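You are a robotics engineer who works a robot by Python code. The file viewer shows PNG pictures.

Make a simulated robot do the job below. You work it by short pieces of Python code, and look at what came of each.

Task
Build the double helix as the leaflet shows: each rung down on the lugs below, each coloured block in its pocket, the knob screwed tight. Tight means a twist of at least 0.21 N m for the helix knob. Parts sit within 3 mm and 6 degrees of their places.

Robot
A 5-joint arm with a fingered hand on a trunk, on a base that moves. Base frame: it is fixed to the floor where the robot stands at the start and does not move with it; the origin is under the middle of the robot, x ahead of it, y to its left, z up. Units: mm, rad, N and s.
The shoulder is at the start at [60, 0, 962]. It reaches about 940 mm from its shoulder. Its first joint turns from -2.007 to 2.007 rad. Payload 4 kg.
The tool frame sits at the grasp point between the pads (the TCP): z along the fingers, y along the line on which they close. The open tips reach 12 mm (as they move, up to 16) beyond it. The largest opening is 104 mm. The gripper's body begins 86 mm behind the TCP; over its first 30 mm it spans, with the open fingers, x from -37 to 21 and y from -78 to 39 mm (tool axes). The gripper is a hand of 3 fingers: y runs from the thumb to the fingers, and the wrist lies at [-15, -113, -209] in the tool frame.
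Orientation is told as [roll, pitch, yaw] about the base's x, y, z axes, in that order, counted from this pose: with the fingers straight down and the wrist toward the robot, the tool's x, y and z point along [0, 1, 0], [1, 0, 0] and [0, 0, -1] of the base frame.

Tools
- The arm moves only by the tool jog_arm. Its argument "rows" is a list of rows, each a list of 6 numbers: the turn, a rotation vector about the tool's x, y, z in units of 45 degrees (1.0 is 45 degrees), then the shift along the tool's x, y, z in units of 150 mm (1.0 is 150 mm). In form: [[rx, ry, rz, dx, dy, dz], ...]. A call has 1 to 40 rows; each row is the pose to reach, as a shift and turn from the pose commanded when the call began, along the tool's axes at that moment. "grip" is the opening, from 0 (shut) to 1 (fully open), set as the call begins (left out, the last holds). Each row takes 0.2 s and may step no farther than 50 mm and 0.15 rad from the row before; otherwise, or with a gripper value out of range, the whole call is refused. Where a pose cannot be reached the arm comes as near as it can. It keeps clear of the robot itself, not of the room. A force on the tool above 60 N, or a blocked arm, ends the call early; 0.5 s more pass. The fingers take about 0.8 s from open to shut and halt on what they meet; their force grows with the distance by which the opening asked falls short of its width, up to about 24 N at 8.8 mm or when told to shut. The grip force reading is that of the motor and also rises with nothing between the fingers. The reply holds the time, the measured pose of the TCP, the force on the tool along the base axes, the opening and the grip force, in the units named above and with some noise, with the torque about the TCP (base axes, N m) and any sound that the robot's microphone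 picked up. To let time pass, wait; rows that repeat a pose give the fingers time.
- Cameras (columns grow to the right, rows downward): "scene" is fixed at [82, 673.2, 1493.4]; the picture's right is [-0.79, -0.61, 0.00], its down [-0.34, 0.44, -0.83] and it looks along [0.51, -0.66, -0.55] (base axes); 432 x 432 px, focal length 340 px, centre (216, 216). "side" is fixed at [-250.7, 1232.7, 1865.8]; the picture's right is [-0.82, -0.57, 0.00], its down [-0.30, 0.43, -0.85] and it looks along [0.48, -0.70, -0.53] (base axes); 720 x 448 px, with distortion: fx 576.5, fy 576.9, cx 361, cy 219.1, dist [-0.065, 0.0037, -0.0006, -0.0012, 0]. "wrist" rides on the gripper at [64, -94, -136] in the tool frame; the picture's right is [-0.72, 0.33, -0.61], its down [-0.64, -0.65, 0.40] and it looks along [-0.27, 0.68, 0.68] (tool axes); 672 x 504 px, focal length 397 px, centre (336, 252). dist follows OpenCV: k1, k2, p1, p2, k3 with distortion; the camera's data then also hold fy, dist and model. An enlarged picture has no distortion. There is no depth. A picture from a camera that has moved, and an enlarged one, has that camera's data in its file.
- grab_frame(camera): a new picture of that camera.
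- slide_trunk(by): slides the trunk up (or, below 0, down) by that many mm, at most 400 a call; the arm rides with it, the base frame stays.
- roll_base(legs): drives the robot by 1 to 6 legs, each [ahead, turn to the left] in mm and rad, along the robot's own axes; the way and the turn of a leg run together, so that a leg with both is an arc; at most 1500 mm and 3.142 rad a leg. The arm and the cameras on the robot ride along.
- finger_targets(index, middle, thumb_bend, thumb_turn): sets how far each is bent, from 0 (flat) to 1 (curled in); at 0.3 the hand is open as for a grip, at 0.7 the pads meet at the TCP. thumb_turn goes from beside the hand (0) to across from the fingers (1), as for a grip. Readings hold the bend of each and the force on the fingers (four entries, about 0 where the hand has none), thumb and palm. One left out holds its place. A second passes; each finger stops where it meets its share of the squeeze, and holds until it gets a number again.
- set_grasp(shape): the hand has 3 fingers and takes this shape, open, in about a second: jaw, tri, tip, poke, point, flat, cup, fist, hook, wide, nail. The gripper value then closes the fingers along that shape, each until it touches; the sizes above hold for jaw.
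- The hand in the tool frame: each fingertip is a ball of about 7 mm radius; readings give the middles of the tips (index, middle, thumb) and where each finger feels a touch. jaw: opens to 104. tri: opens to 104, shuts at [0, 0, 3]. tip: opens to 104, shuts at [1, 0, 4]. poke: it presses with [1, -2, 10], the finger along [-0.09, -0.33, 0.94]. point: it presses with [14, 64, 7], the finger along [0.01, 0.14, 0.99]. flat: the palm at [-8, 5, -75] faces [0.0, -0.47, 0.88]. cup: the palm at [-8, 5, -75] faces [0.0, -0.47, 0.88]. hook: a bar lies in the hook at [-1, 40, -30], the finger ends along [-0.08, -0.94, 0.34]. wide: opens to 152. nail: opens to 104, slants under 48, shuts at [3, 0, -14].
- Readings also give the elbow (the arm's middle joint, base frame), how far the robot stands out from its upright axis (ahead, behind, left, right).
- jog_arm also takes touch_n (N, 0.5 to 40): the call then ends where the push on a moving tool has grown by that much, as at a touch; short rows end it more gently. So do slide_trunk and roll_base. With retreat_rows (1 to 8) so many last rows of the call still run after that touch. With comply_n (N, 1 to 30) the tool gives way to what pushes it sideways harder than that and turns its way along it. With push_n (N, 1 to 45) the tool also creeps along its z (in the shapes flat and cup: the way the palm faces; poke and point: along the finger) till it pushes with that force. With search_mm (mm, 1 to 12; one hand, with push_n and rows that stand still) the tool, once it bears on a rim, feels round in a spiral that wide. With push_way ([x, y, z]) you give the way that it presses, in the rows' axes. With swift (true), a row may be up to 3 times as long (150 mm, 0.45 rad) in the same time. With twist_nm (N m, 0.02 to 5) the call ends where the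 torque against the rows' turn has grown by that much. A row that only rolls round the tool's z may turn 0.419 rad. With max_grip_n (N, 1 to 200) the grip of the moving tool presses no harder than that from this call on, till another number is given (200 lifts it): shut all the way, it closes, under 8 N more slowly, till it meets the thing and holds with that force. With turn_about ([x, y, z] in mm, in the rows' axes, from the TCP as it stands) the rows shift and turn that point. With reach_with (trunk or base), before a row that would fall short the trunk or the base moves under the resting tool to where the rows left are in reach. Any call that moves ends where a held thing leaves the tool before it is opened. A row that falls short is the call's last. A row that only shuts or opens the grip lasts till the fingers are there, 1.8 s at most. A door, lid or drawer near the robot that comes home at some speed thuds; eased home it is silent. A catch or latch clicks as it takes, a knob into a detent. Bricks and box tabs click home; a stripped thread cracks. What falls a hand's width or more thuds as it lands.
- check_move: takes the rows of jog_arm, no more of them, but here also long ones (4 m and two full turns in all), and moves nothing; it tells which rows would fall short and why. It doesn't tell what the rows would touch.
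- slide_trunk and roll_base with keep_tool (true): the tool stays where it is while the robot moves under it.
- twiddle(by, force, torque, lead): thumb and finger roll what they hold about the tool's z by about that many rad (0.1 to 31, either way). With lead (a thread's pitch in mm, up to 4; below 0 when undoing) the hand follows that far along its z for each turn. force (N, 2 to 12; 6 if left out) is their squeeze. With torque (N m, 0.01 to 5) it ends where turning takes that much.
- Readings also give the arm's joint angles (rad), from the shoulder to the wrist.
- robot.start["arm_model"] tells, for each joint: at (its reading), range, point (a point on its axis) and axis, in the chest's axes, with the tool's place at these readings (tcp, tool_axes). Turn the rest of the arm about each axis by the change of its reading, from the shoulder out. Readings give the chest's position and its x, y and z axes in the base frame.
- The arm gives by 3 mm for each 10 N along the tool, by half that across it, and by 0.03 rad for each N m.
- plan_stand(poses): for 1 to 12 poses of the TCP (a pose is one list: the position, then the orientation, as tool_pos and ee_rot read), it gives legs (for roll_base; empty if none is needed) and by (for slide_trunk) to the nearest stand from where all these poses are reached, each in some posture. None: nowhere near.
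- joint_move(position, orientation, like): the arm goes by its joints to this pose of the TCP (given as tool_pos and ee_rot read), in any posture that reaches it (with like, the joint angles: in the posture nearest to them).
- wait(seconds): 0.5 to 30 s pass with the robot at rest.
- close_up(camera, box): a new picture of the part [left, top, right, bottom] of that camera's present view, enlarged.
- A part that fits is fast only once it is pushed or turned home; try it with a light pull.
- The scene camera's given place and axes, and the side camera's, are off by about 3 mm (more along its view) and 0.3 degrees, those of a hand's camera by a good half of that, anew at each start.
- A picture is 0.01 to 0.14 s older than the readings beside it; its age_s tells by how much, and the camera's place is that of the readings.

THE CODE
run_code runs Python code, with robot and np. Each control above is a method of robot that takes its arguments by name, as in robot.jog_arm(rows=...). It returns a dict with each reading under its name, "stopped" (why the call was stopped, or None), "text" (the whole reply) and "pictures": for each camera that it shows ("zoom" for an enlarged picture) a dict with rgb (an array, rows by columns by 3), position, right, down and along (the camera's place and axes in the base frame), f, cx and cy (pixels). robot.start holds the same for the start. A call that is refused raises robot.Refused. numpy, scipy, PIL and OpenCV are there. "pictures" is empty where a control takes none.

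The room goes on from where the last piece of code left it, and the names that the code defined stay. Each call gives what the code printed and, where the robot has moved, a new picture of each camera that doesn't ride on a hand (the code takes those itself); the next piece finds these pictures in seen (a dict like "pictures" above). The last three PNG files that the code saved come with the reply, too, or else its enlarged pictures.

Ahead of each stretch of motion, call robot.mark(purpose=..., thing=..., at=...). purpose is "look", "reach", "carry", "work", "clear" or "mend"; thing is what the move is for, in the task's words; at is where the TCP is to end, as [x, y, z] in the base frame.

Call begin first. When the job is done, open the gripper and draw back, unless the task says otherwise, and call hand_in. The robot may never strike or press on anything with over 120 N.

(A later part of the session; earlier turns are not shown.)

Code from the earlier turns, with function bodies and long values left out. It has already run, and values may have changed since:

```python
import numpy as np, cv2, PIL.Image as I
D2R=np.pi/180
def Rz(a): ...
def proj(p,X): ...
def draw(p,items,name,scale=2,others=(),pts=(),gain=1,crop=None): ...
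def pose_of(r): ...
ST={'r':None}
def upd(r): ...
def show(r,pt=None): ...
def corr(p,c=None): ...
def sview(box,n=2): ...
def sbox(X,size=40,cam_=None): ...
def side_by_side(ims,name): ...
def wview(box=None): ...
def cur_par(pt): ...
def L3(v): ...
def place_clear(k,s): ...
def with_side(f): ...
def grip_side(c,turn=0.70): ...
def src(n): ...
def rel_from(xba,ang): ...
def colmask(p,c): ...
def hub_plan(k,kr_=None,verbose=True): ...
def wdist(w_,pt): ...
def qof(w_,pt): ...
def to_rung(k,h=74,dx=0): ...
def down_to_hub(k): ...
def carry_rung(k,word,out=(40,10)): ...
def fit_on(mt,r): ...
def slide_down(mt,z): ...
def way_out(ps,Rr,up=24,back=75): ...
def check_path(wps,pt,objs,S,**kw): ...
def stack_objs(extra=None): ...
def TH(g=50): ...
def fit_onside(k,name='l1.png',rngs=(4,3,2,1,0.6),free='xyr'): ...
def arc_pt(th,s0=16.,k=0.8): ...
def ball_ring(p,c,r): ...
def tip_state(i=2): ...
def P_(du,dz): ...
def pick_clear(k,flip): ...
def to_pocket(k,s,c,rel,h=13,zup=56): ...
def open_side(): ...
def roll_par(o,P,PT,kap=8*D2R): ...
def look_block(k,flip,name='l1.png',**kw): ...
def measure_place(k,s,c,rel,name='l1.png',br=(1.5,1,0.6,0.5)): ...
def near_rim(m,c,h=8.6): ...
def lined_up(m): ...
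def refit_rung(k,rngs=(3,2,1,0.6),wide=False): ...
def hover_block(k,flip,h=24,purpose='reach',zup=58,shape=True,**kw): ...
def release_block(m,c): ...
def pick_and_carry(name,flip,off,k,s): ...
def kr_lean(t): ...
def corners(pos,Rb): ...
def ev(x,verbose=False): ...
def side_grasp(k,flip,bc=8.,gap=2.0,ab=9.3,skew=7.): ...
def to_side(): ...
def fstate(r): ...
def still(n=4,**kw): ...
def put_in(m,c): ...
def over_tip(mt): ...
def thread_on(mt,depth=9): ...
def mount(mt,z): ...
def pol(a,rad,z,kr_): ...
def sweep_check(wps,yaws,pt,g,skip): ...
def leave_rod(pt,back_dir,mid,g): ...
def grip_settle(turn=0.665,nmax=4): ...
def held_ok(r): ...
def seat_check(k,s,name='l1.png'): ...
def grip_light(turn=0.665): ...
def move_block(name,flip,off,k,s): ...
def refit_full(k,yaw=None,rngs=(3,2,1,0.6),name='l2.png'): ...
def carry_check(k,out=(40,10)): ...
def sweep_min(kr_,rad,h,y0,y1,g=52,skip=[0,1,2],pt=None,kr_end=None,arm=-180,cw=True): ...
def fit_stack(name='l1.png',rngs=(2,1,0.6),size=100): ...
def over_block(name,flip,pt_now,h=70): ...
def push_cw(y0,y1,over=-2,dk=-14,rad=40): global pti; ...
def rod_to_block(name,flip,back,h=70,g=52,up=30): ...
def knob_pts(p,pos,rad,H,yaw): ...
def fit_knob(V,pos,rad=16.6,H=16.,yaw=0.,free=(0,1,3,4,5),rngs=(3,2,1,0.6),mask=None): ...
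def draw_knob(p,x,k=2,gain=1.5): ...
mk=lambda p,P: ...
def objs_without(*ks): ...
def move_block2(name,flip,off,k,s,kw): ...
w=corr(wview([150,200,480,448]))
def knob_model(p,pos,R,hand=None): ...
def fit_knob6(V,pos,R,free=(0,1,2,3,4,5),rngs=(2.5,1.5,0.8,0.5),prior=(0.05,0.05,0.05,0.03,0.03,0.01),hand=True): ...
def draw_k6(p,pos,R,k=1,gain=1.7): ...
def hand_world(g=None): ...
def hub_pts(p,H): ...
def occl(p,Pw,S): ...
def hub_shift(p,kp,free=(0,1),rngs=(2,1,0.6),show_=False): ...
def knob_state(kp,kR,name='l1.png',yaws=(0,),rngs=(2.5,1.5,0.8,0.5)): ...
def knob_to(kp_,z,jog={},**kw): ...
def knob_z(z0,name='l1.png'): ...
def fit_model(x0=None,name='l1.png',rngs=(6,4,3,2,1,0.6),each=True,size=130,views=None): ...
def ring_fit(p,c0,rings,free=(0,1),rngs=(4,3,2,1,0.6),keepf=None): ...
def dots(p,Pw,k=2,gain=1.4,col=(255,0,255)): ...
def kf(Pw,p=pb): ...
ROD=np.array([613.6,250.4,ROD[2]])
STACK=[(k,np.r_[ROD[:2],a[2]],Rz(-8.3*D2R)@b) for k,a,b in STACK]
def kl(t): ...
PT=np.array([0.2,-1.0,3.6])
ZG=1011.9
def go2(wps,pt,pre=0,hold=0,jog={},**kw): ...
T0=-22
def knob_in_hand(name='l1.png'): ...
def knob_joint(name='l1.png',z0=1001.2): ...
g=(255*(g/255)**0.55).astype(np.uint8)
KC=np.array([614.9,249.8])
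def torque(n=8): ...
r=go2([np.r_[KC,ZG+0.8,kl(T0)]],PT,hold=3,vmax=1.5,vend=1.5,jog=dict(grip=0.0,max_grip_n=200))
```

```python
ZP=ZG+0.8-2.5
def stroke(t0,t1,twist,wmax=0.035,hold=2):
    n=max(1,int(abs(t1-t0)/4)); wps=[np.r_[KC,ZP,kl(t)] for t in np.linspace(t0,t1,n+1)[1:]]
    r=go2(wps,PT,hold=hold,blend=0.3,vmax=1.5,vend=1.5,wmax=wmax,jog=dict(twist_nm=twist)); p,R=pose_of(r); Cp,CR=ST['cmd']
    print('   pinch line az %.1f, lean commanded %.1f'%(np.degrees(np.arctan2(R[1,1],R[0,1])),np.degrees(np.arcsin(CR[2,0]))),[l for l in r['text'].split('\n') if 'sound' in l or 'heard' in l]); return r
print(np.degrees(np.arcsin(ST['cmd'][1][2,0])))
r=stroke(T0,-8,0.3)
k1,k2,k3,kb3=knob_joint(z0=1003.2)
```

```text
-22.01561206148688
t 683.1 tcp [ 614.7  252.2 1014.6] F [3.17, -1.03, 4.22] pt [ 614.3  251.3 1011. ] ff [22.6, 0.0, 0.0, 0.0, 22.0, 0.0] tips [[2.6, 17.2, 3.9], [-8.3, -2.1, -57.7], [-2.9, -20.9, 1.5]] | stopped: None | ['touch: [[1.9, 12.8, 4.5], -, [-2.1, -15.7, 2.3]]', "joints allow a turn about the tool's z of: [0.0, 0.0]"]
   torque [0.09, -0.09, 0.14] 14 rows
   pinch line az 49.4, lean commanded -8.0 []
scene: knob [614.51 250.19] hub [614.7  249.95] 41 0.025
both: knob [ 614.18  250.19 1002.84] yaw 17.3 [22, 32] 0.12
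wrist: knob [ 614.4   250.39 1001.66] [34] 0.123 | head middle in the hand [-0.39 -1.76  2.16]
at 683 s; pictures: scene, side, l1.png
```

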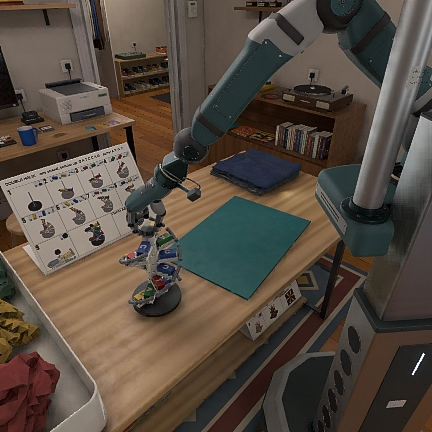

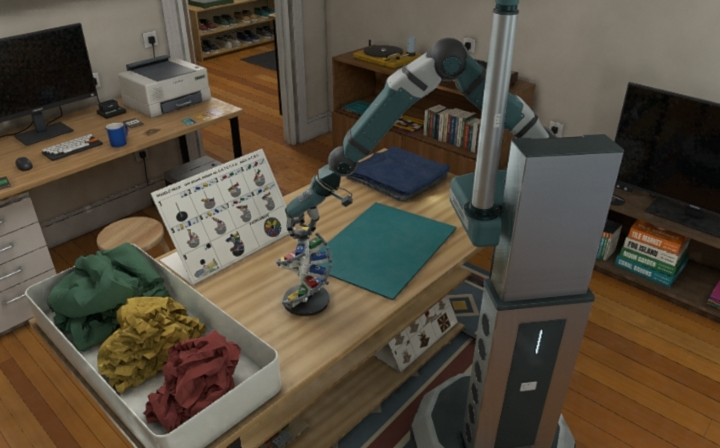

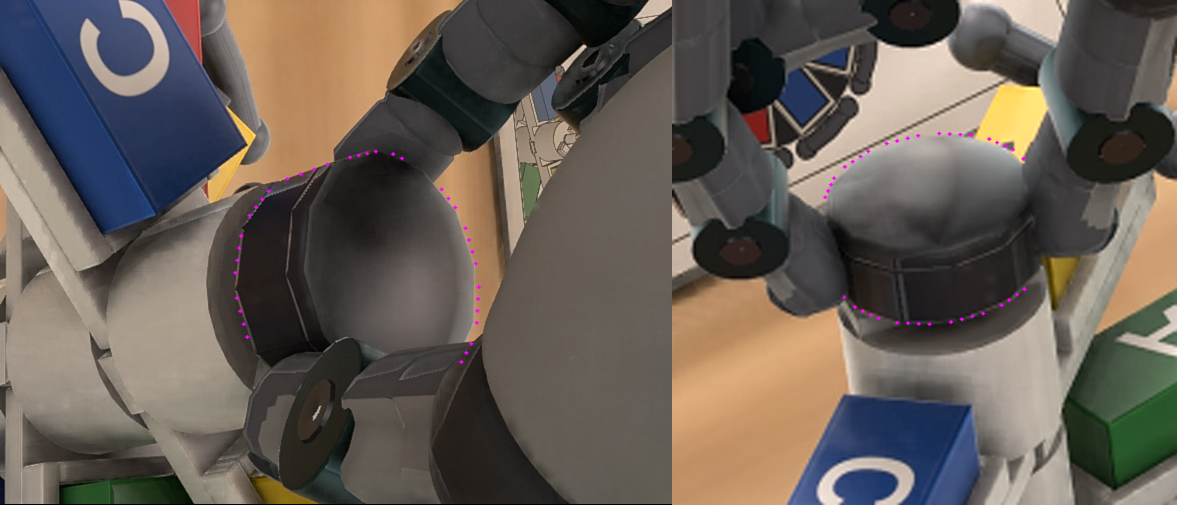

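```python
SK=[sview(sbox(np.r_[ROD[:2],1004],26),4)]
r=stroke(-8,0,0.13)
SK.append(sview(sbox(np.r_[ROD[:2],1004],26),4))
side_by_side([draw(s,[],None,2,gain=1.6) for s in SK[-2:]],'l1.png')
```

```text
t 685.8 tcp [ 614.9  250.7 1015.3] F [-0.9, -4.5, 1.5] pt [ 614.   250.2 1011.7] ff [20.7, 0.1, 0.0, 0.0, 24.3, 0.1] tips [[2.8, 17.4, 4.1], [-8.3, -2.1, -57.7], [6.6, -21.5, 3.1]] | stopped: stopped in row 8: the torque grew by the amount asked; the commanded pose is now the measured one | ['touch: [[3.4, 11.9, 4.5], -, [6.0, -17.5, 2.0]]', "joints allow a turn about the tool's z of: [0.0, 0.0]", 'stopped in row 8: the torque grew by the amount asked; the commanded pose is now the measured one']
   torque [0.02, -0.08, 0.27] 9 rows
   pinch line az 39.0, lean commanded -0.8 []
at 686 s; pictures: scene, side, l1.png
```

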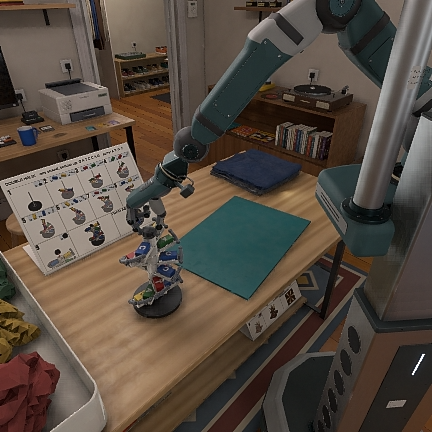

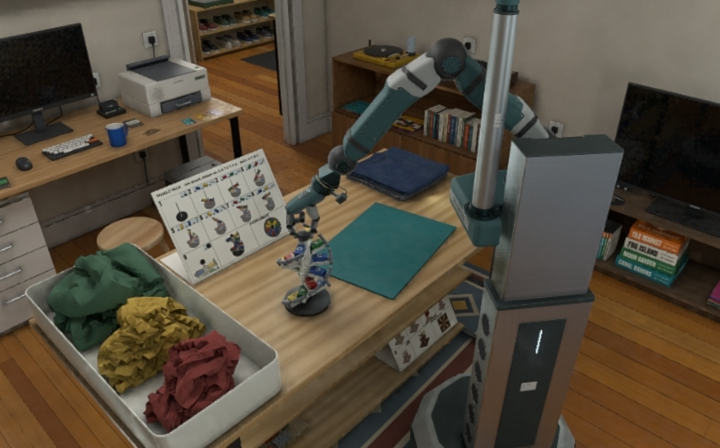

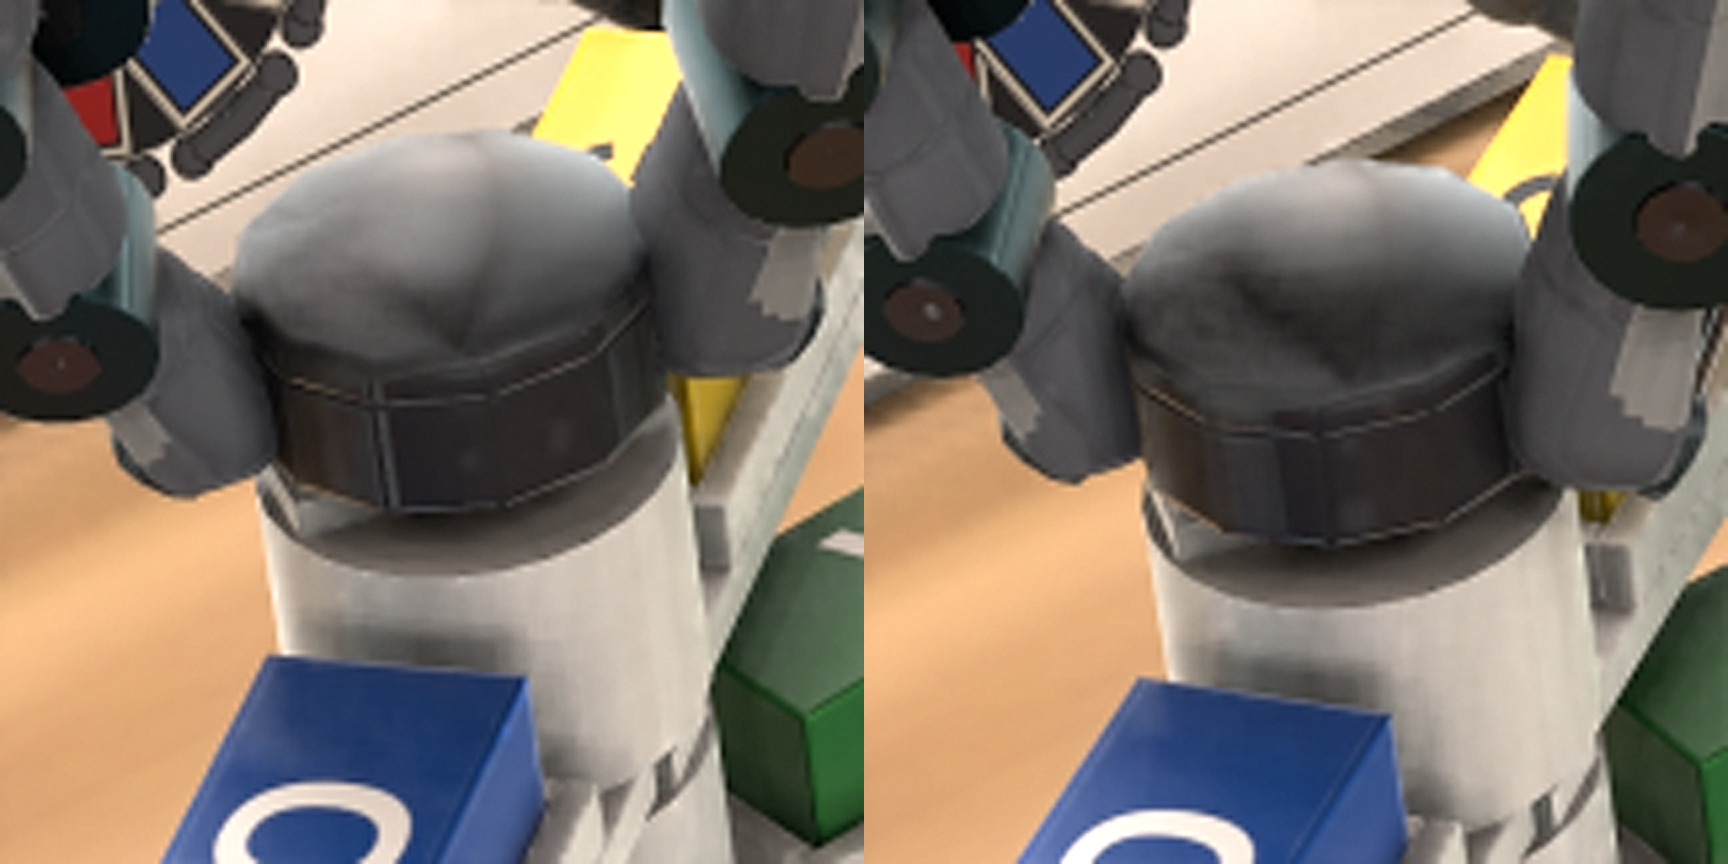

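```python
def twist(r):
    p,R=pose_of(r); t=r.get('touch'); c=(np.array(t[0])+np.array(t[2]))/2 if t and t[0] is not None and t[2] is not None else (np.array(r['fingertips'][0])+r['fingertips'][2])/2
    d=R@c/1000; F=np.array(r.get('mean force',r['ft_force'])); return r['wrist_torque'][2]-(d[0]*F[1]-d[1]*F[0])
print(twist(r))
for i in range(2):
    r=upd(robot.wait(seconds=0.5)); show(r); print(r['wrist_torque'],r['ft_force'],'about the knob %.3f'%twist(r))
print(r['text'])
```

```text
0.24537290714374022
t 686.4 tcp [ 612.8  252.5 1014.8] F [-2.61, -3.82, 1.21] ff [19.5, 0.0, 0.1, 0.0, 23.7, 0.0] tips [[0.5, 16.5, 3.0], [-8.3, -2.1, -57.7], [6.6, -21.5, 3.1]] | stopped: None | ['touch: [[0.1, 12.1, 3.0], -, [5.2, -16.9, 1.8]]']
[-0.02, -0.01, 0.34] [-2.3, -4.0, 1.8] about the knob 0.325
t 686.9 tcp [ 612.9  252.3 1014.8] F [-2.49, -3.24, 1.16] ff [19.4, 0.1, 0.0, 0.0, 23.5, 0.0] tips [[1.0, 15.8, 3.5], [-8.3, -2.1, -57.7], [6.6, -21.5, 3.1]] | stopped: None | ['touch: [[0.8, 11.7, 3.1], -, [5.9, -17.1, 1.9]]']
[0.05, -0.03, 0.25] [-2.2, -3.8, 1.8] about the knob 0.234
t: 686.9
tool_pos: [612.9, 252.3, 1014.8]
ee_rot: [-0.016, -0.001, 0.689]
ft_force: [-2.2, -3.8, 1.8]
mean force: [-2.49, -3.24, 1.16]
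wrist_torque: [0.05, -0.03, 0.25]
opening: 21.5
grip_force: 23.9
shape: tip
bend: [0.63, 1.0, 0.58, 0.98]
finger forces: [19.4, 0.1, 0.0, 0.0, 23.5, 0.0]
fingertips: [[1.0, 15.8, 3.5], [-8.3, -2.1, -57.7], [6.6, -21.5, 3.1]]
touch: [[0.8, 11.7, 3.1], -, [5.9, -17.1, 1.9]]
joint angles: [-1.504, 0.712, 0.0, 1.758, 0.0, 0.026, -0.026]
elbow: [335.5, 15.5, 1480.3]
trunk travel left (down, up): [-759.0, 231.0]
robot x, y, heading: [100.1, -93.7, -0.839]
stands out: [286.0, 286.0, 657.0, 326.0]
chest position: [101.4, -93.7, 1245.6]
chest axes: [[0.67, -0.7423, 0.0], [0.7423, 0.67, 0.0004], [-0.0003, -0.0003, 1.0]]
at 687 s; pictures: scene, side
```

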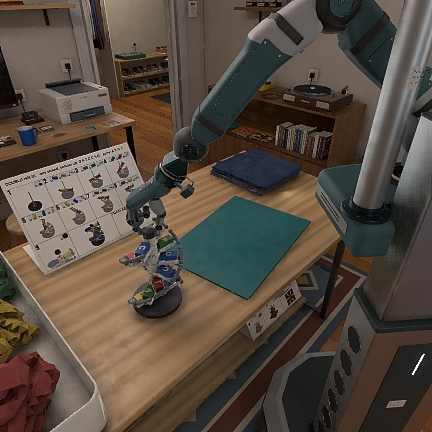

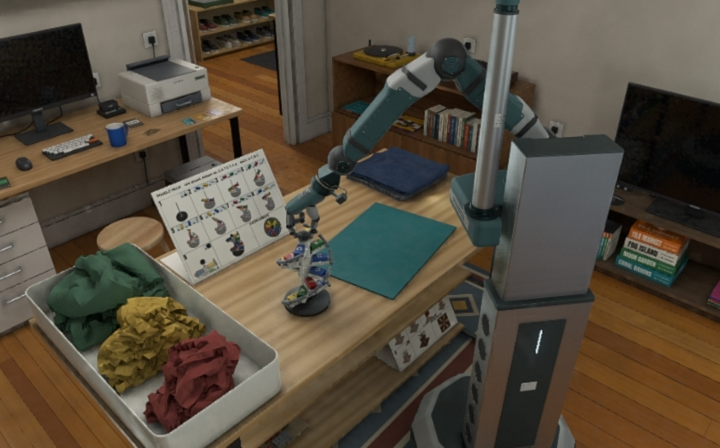

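```python
SK.append(sview(sbox(np.r_[ROD[:2],1004],26),4))
side_by_side([draw(s,[],None,2,gain=1.6) for s in SK[-2:]],'l2.png')
outs=[fit_model([-3,1,0,0,t],name=None) for t in (-5,-10,-15)]
xm=min(outs,key=lambda o:o[1])[0]
xm,md,bd=fit_model(xm,rngs=(2,1,0.6))
```

```text
foot shift [-6.5   3.12] lean [0.29 0.52] turn -5.3 n 673 med 0.20 top at [ 610.29  251.93 1016.34]
foot shift [-6.49  3.12] lean [0.29 0.51] turn -5.3 n 675 med 0.20 top at [ 610.29  251.95 1016.34]
foot shift [-8.3   3.54] lean [1.01 1.74] turn -14.6 n 592 med 0.24 top at [ 613.47  249.43 1016.21]
foot shift [-6.48  3.12] lean [0.29 0.51] turn -5.3 n 673 med 0.20 top at [ 610.29  251.95 1016.34]
at 687 s; pictures: l2.png, l1.png
```

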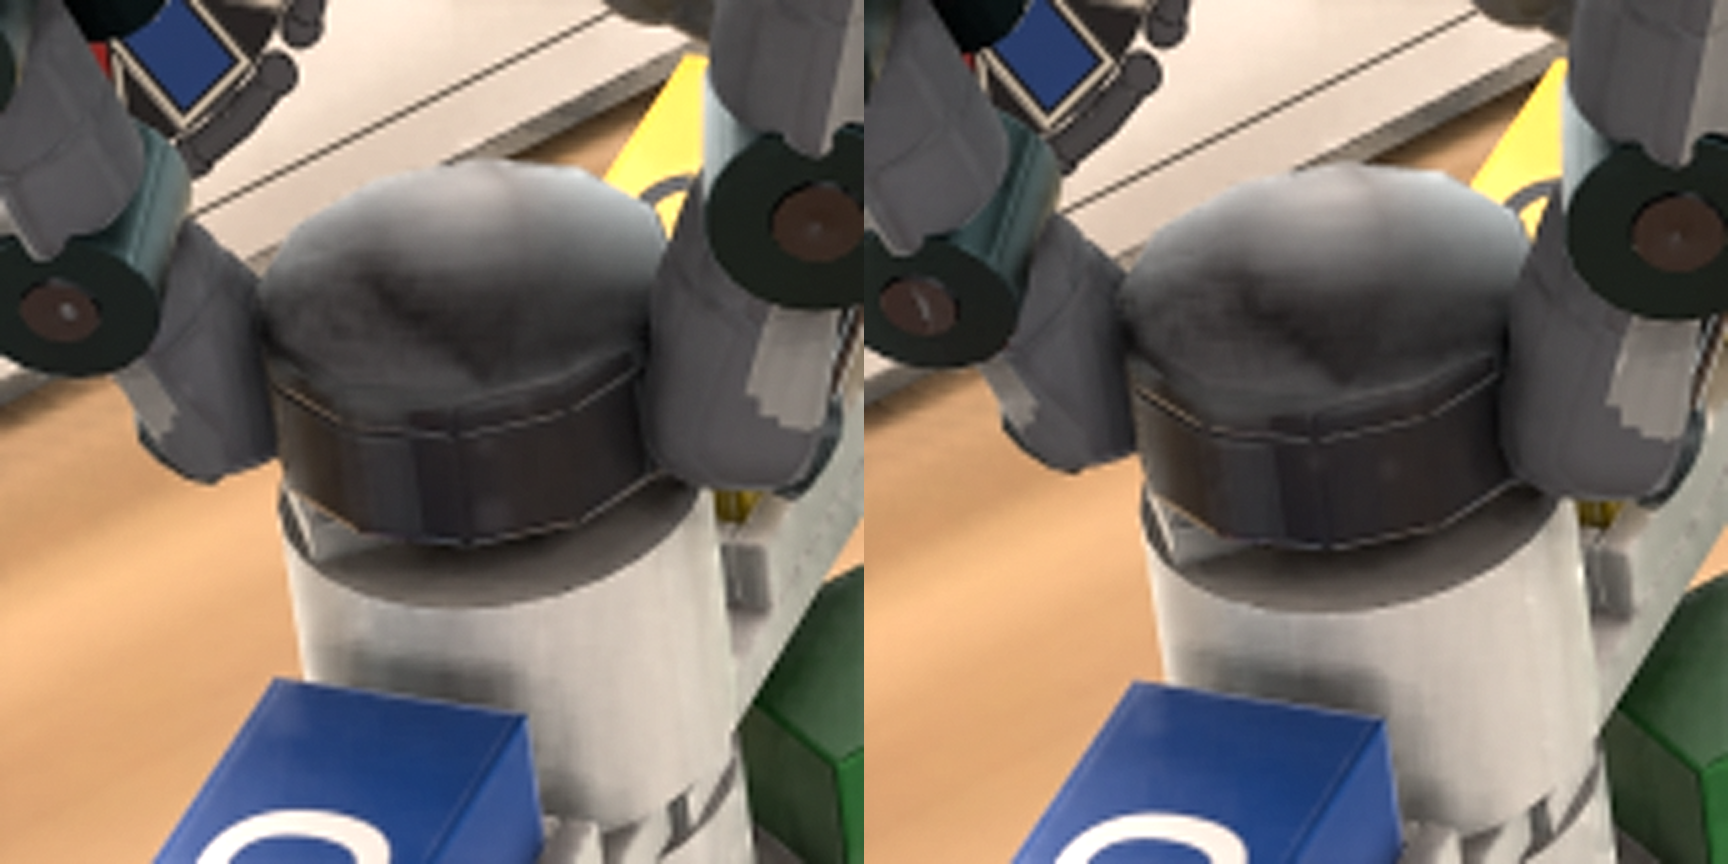

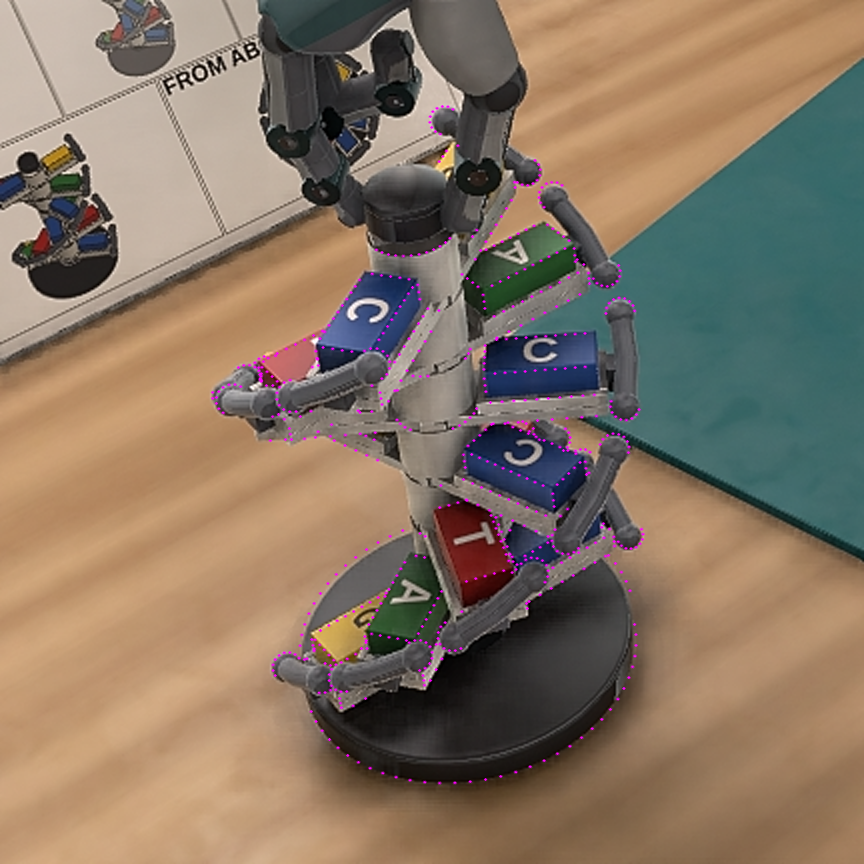

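```python
c=robot.check_move(rows=[[0,0,0,0,0,0]]); print(list(c.keys()))
TW=[0.245,0.325,0.234]
if 'wrist_torque' not in c:
    for i in range(4):
        r=upd(robot.wait(seconds=0.5)); TW.append(twist(r)); print(r['wrist_torque'],r['mean force'],r['fingertips'][0],r['fingertips'][2],'about the knob %.3f'%TW[-1])
print(np.mean(TW).round(3),np.std(TW,ddof=1).round(3))
```

```text
['stopped', 'text', 'every row is in reach', 'fingertips at the last pose, as now bent (base frame)', 'pictures']
[-0.01, -0.04, 0.22] [-3.59, -2.5, 1.44] [1.0, 15.8, 3.5] [6.6, -21.5, 3.1] about the knob 0.209
[-0.01, -0.01, 0.18] [-3.57, -1.14, 1.13] [1.0, 15.8, 3.5] [5.6, -21.9, 3.2] about the knob 0.173
[0.05, -0.01, 0.11] [-4.87, -0.53, 1.62] [1.0, 15.8, 3.5] [5.6, -21.9, 3.2] about the knob 0.108
[0.01, 0.01, 0.14] [-5.31, 0.12, 1.61] [1.0, 15.8, 3.5] [5.6, -21.9, 3.2] about the knob 0.140
0.205 0.073
at 689 s; pictures: scene, side
```

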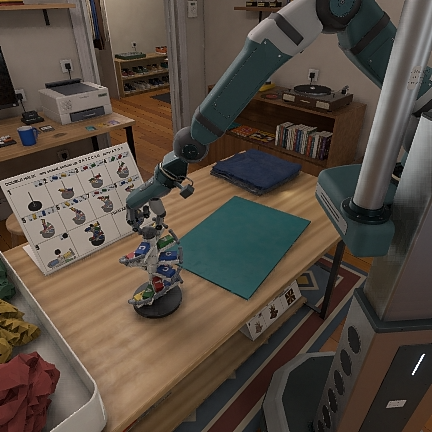

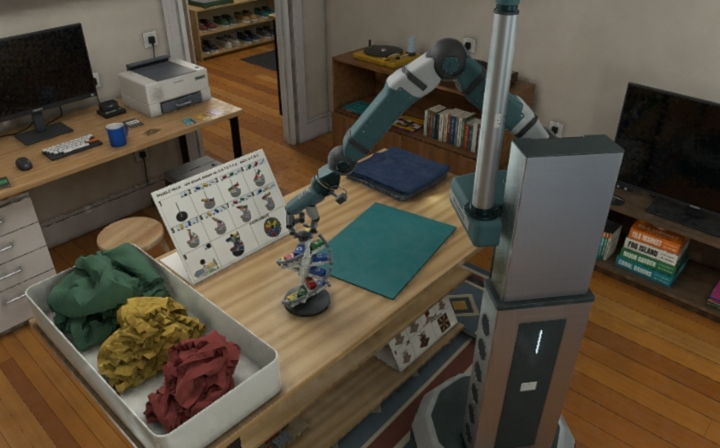

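```python
SK.append(sview(sbox(np.r_[ROD[:2],1004],26),4))
PT2=np.array([3.3,-2.9,3.3]); cur=cur_par(PT2); p,R=pose_of(ST['r']); print(cur[:3].round(2),np.degrees(cur[3:]).round(1),(p+R@PT2).round(2))
t_now=np.degrees(np.arcsin(ST['cmd'][1][2,0])); print(t_now)
c_=cur[:3]+[-2.6,0.3,-2.5]
wps=[np.r_[c_,kl(t_now+1.5)]]+[np.r_[c_,kl(t)] for t in (4,8,12)]
r=go2(wps,PT2,hold=1,blend=0.3,vmax=1.8,vend=1.5,wmax=0.035,jog=dict(twist_nm=0.14)); print('about the knob %.3f'%twist(r),[l for l in r['text'].split('\n') if 'sound' in l or 'heard' in l])
SK.append(sview(sbox(np.r_[ROD[:2],1004],26),4))
side_by_side([draw(s,[],None,2,gain=1.6) for s in SK[-2:]],'l1.png')
```

```text
[ 612.04  252.28 1011.77] [37.2 -1.3] [ 608.69  253.28 1011.56]
-0.7956617718976897
t 691.8 tcp [ 612.3  251.9 1012.8] F [0.7, -0.1, 4.8] pt [ 608.2  254.5 1010.3] ff [24.2, 0.0, 0.0, 0.1, 24.6, 0.1] tips [[5.1, 15.0, 4.3], [-8.3, -2.1, -57.7], [-0.1, -21.1, 2.1]] | stopped: None | ['touch: [[3.5, 13.6, 3.7], -, [0.9, -17.0, 1.7]]', "joints allow a turn about the tool's z of: [0.0, 0.0]"]
   torque [-0.01, -0.04, 0.25] 13 rows
about the knob 0.251 []
at 692 s; pictures: scene, side, l1.png
```

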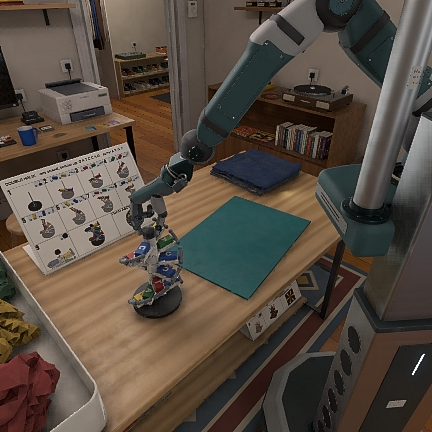

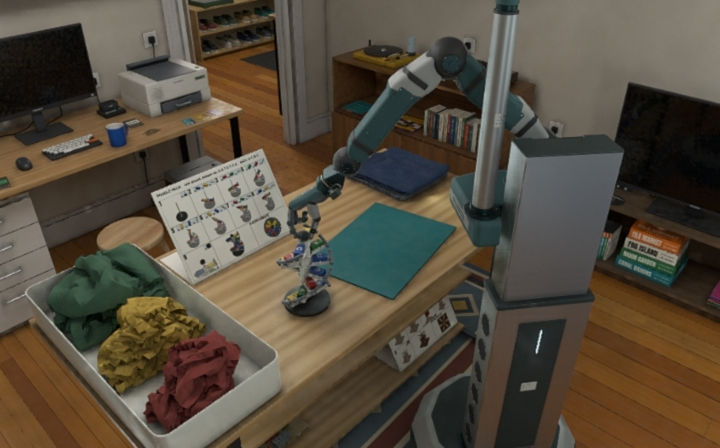

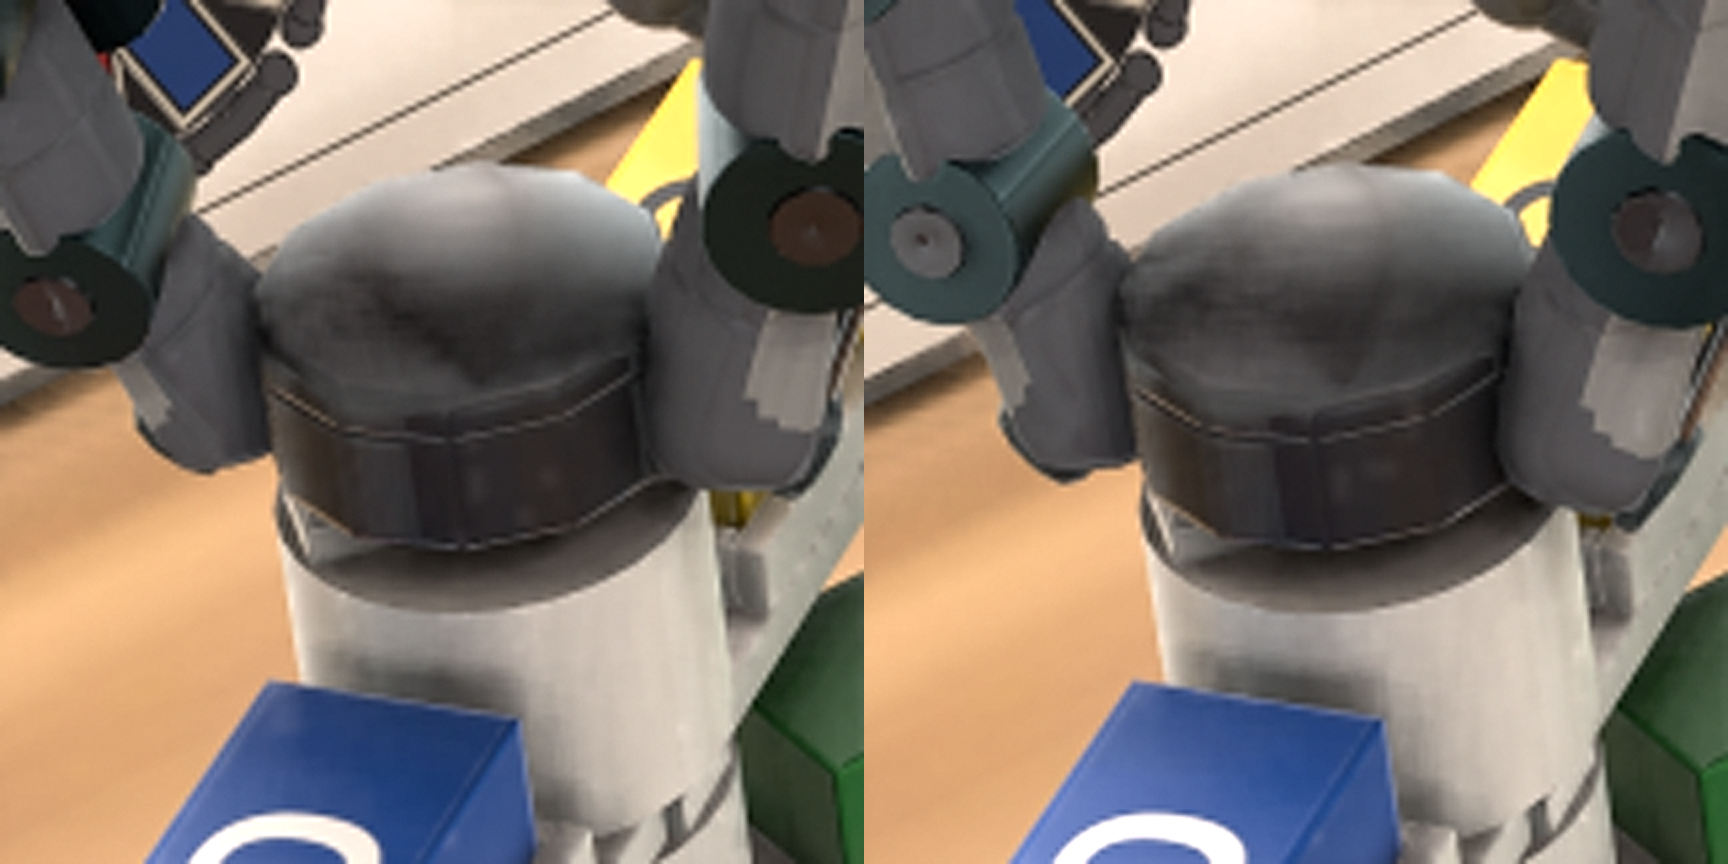

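```python
ROD[:2]=[609.3,252.8]
STACK=[(k,np.r_[ROD[:2],a[2]],Rz(-5.3*D2R)@b) for k,a,b in STACK]
cur=cur_par(PT); a=cur.copy(); a[2]+=42; b=a.copy(); b[:3]+=[-55,-120,25]
c=check_path([a,b],PT,stack_objs(),TH(46),blend=20); print(c,wdist(b,PT))
robot.mark(purpose='clear',thing='helix knob',at=L3(b[:3]+[0,0,3]))
r=go2([a,b],PT,pre=2,blend=20,vmax=30,acc=7,jog=dict(grip=0.46))
print([l for l in r['text'].split('\n') if 'sound' in l or 'heard' in l],r['opening'])
ph=corr(sview(sbox(np.r_[ROD[:2],1000],30),4)); x,n,md,Pw=ring_fit(ph,np.r_[ROD[:2],1001.1],[(16,0,1)],rngs=(3,2,1,0.6)); ROD[:2]+=x[:2]; print('hub',ROD[:2].round(2),n,round(md,3))
STACK=[(k,np.r_[ROD[:2],a[2]],b) for k,a,b in STACK]
fit_stack(size=125,rngs=(3,2,1,0.6))
```

```text
{'s6': (11.5, 18, 0, 22), 's5': (36.4, 18, 0, 22), 's4': (64.4, 18, 0, 22)} 371.6324497386103
t 695.9 tcp [ 559.3  130.3 1078.8] F [0.6, -0.3, 0.5] pt [ 558.1  131.  1075.3] ff [0.0, 0.1, 0.0, 0.0, 0.0, 0.0] tips [[0.0, 31.0, 3.8], [-9.5, -3.4, -46.7], [0.0, -31.7, 2.6]] | stopped: None | ["joints allow a turn about the tool's z of: [0.0, 0.0]"]
   torque [0.0, -0.01, -0.02] 12 rows
[] 48.1
hub [610.33 251.75] 41 0.081
rung 1 z 805.94 (step 0.00) yaw 78.9 off nominal -13.1 n 81 med 0.19
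rung 2 z 833.71 (step 27.77) yaw 113.7 off nominal -14.3 n 72 med 0.15
rung 3 z 862.28 (step 28.57) yaw 149.8 off nominal -14.2 n 64 med 0.13
rung 4 z 889.37 (step 27.08) yaw 6.7 off nominal -13.3 n 101 med 0.16
rung 5 z 917.35 (step 27.98) yaw 43.6 off nominal -12.4 n 95 med 0.17
rung 6 z 946.42 (step 29.08) yaw 79.2 off nominal -12.8 n 117 med 0.17
rung 7 z 973.72 (step 27.30) yaw 113.9 off nominal -14.1 n 178 med 0.17
at 696 s; pictures: scene, side, l1.png
```

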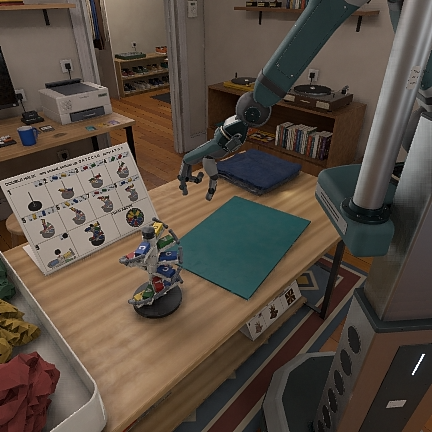

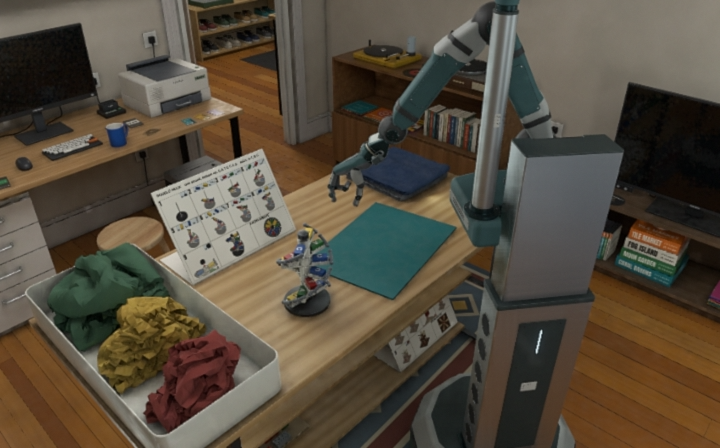

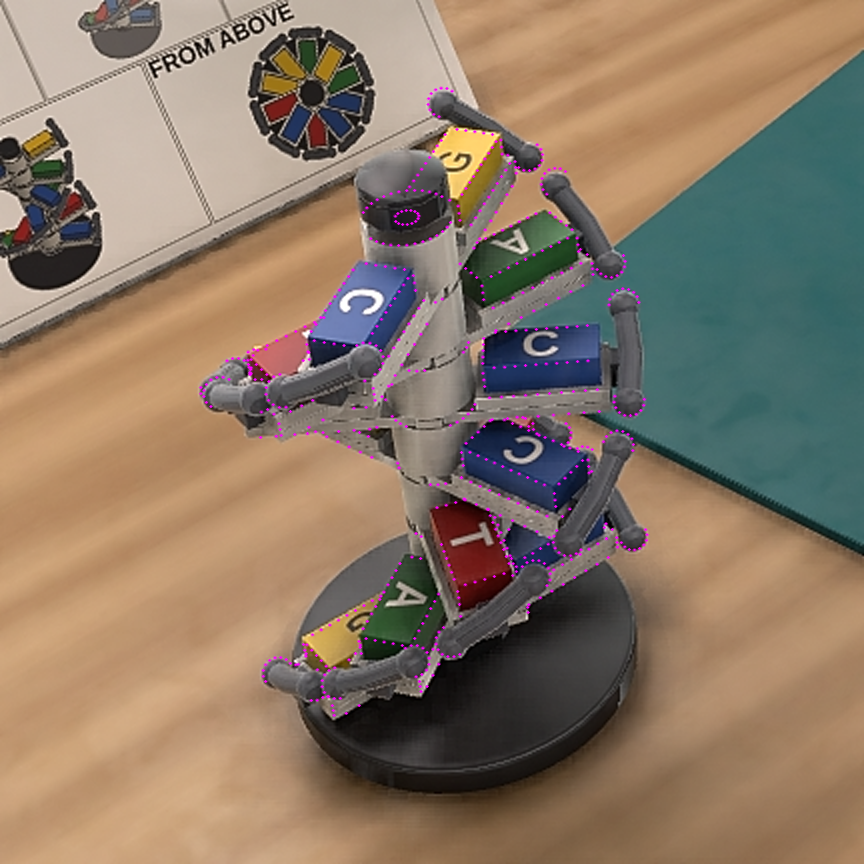

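```python
w=wview(); uv=proj(w,np.array([[*ROD[:2],790],[*ROD[:2],1020]])); print(uv)
c=uv.mean(0); h=max(np.abs(uv-c).max()*1.5,110); box=[max(0,c[0]-h*1.33),max(0,c[1]-h),min(672,c[0]+h*1.33),min(504,c[1]+h)]
g=np.mean([robot.close_up(camera='wrist',box=[int(v) for v in box])['pictures']['zoom']['rgb'].astype(float) for i in range(3)],0)
I.fromarray(cv2.resize(np.clip(g*1.2,0,255).astype(np.uint8),None,fx=2,fy=2,interpolation=cv2.INTER_CUBIC)).save('l1.png')
g=np.mean([robot.close_up(camera='side',box=[225,218,385,322])['pictures']['zoom']['rgb'].astype(float) for i in range(3)],0)
I.fromarray(cv2.resize(np.clip(g*1.3,0,255).astype(np.uint8),None,fx=2,fy=2,interpolation=cv2.INTER_CUBIC)).save('l2.png')
```

```text
[[149.12066308 324.76923239]
 [188.28716248 184.80272263]]
at 696 s; pictures: l1.png, l2.png
```

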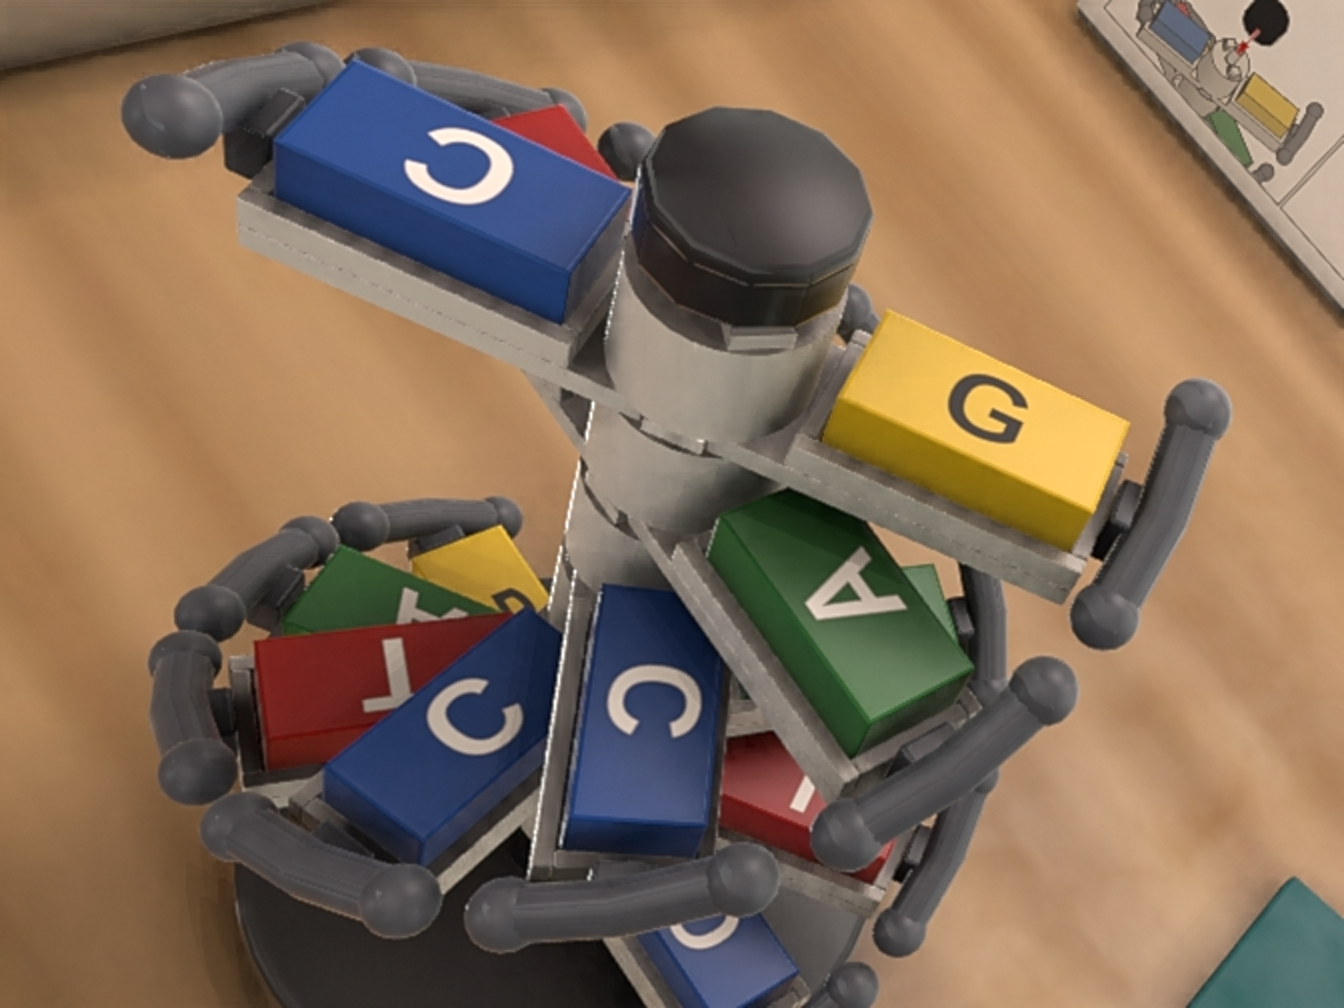

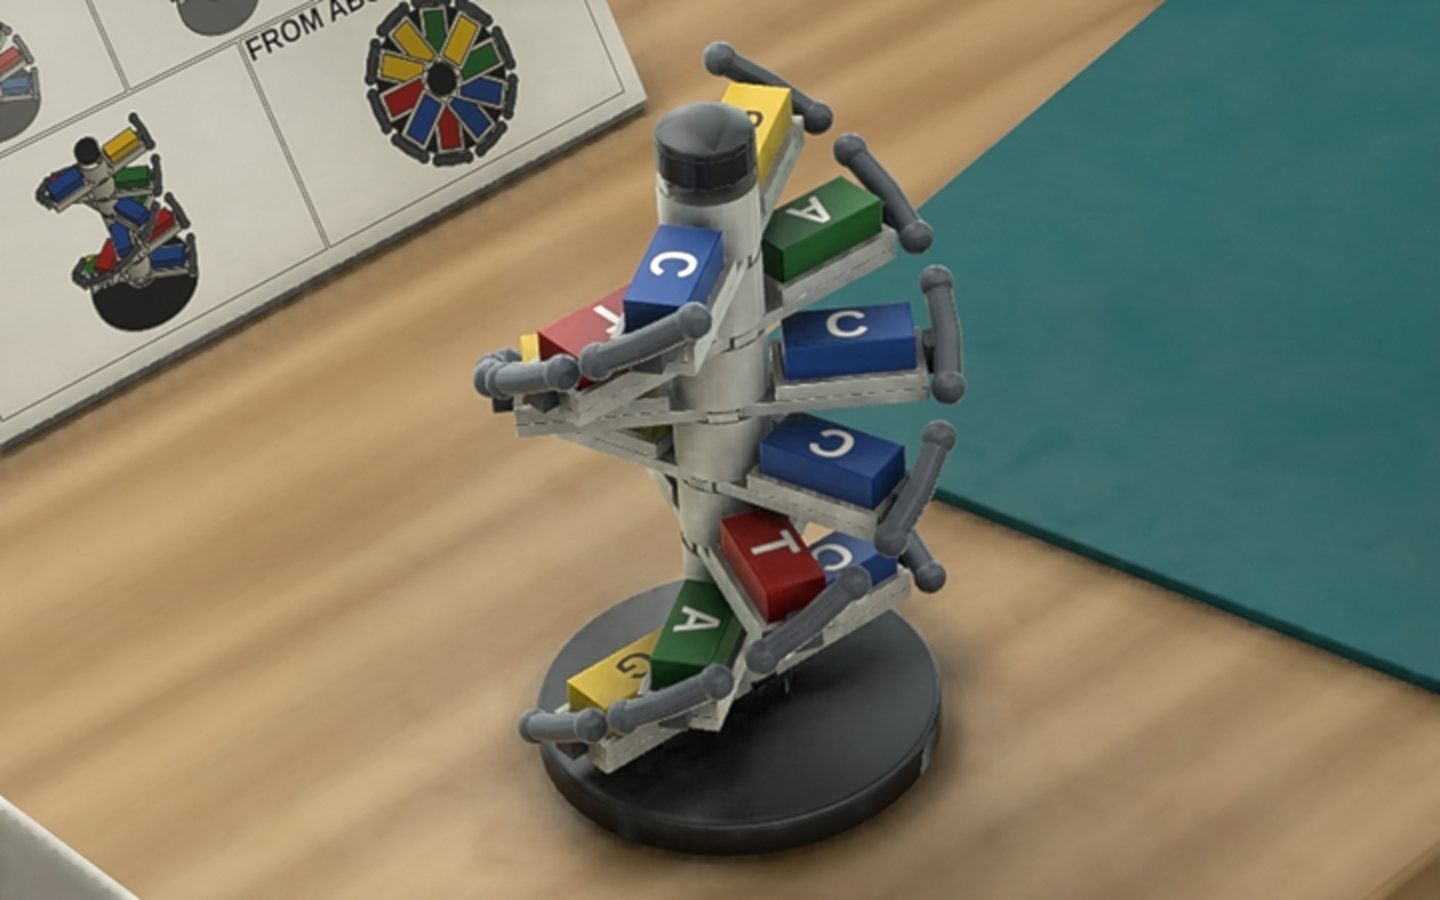

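Request:
hand_in()

```text
Handed in.
```

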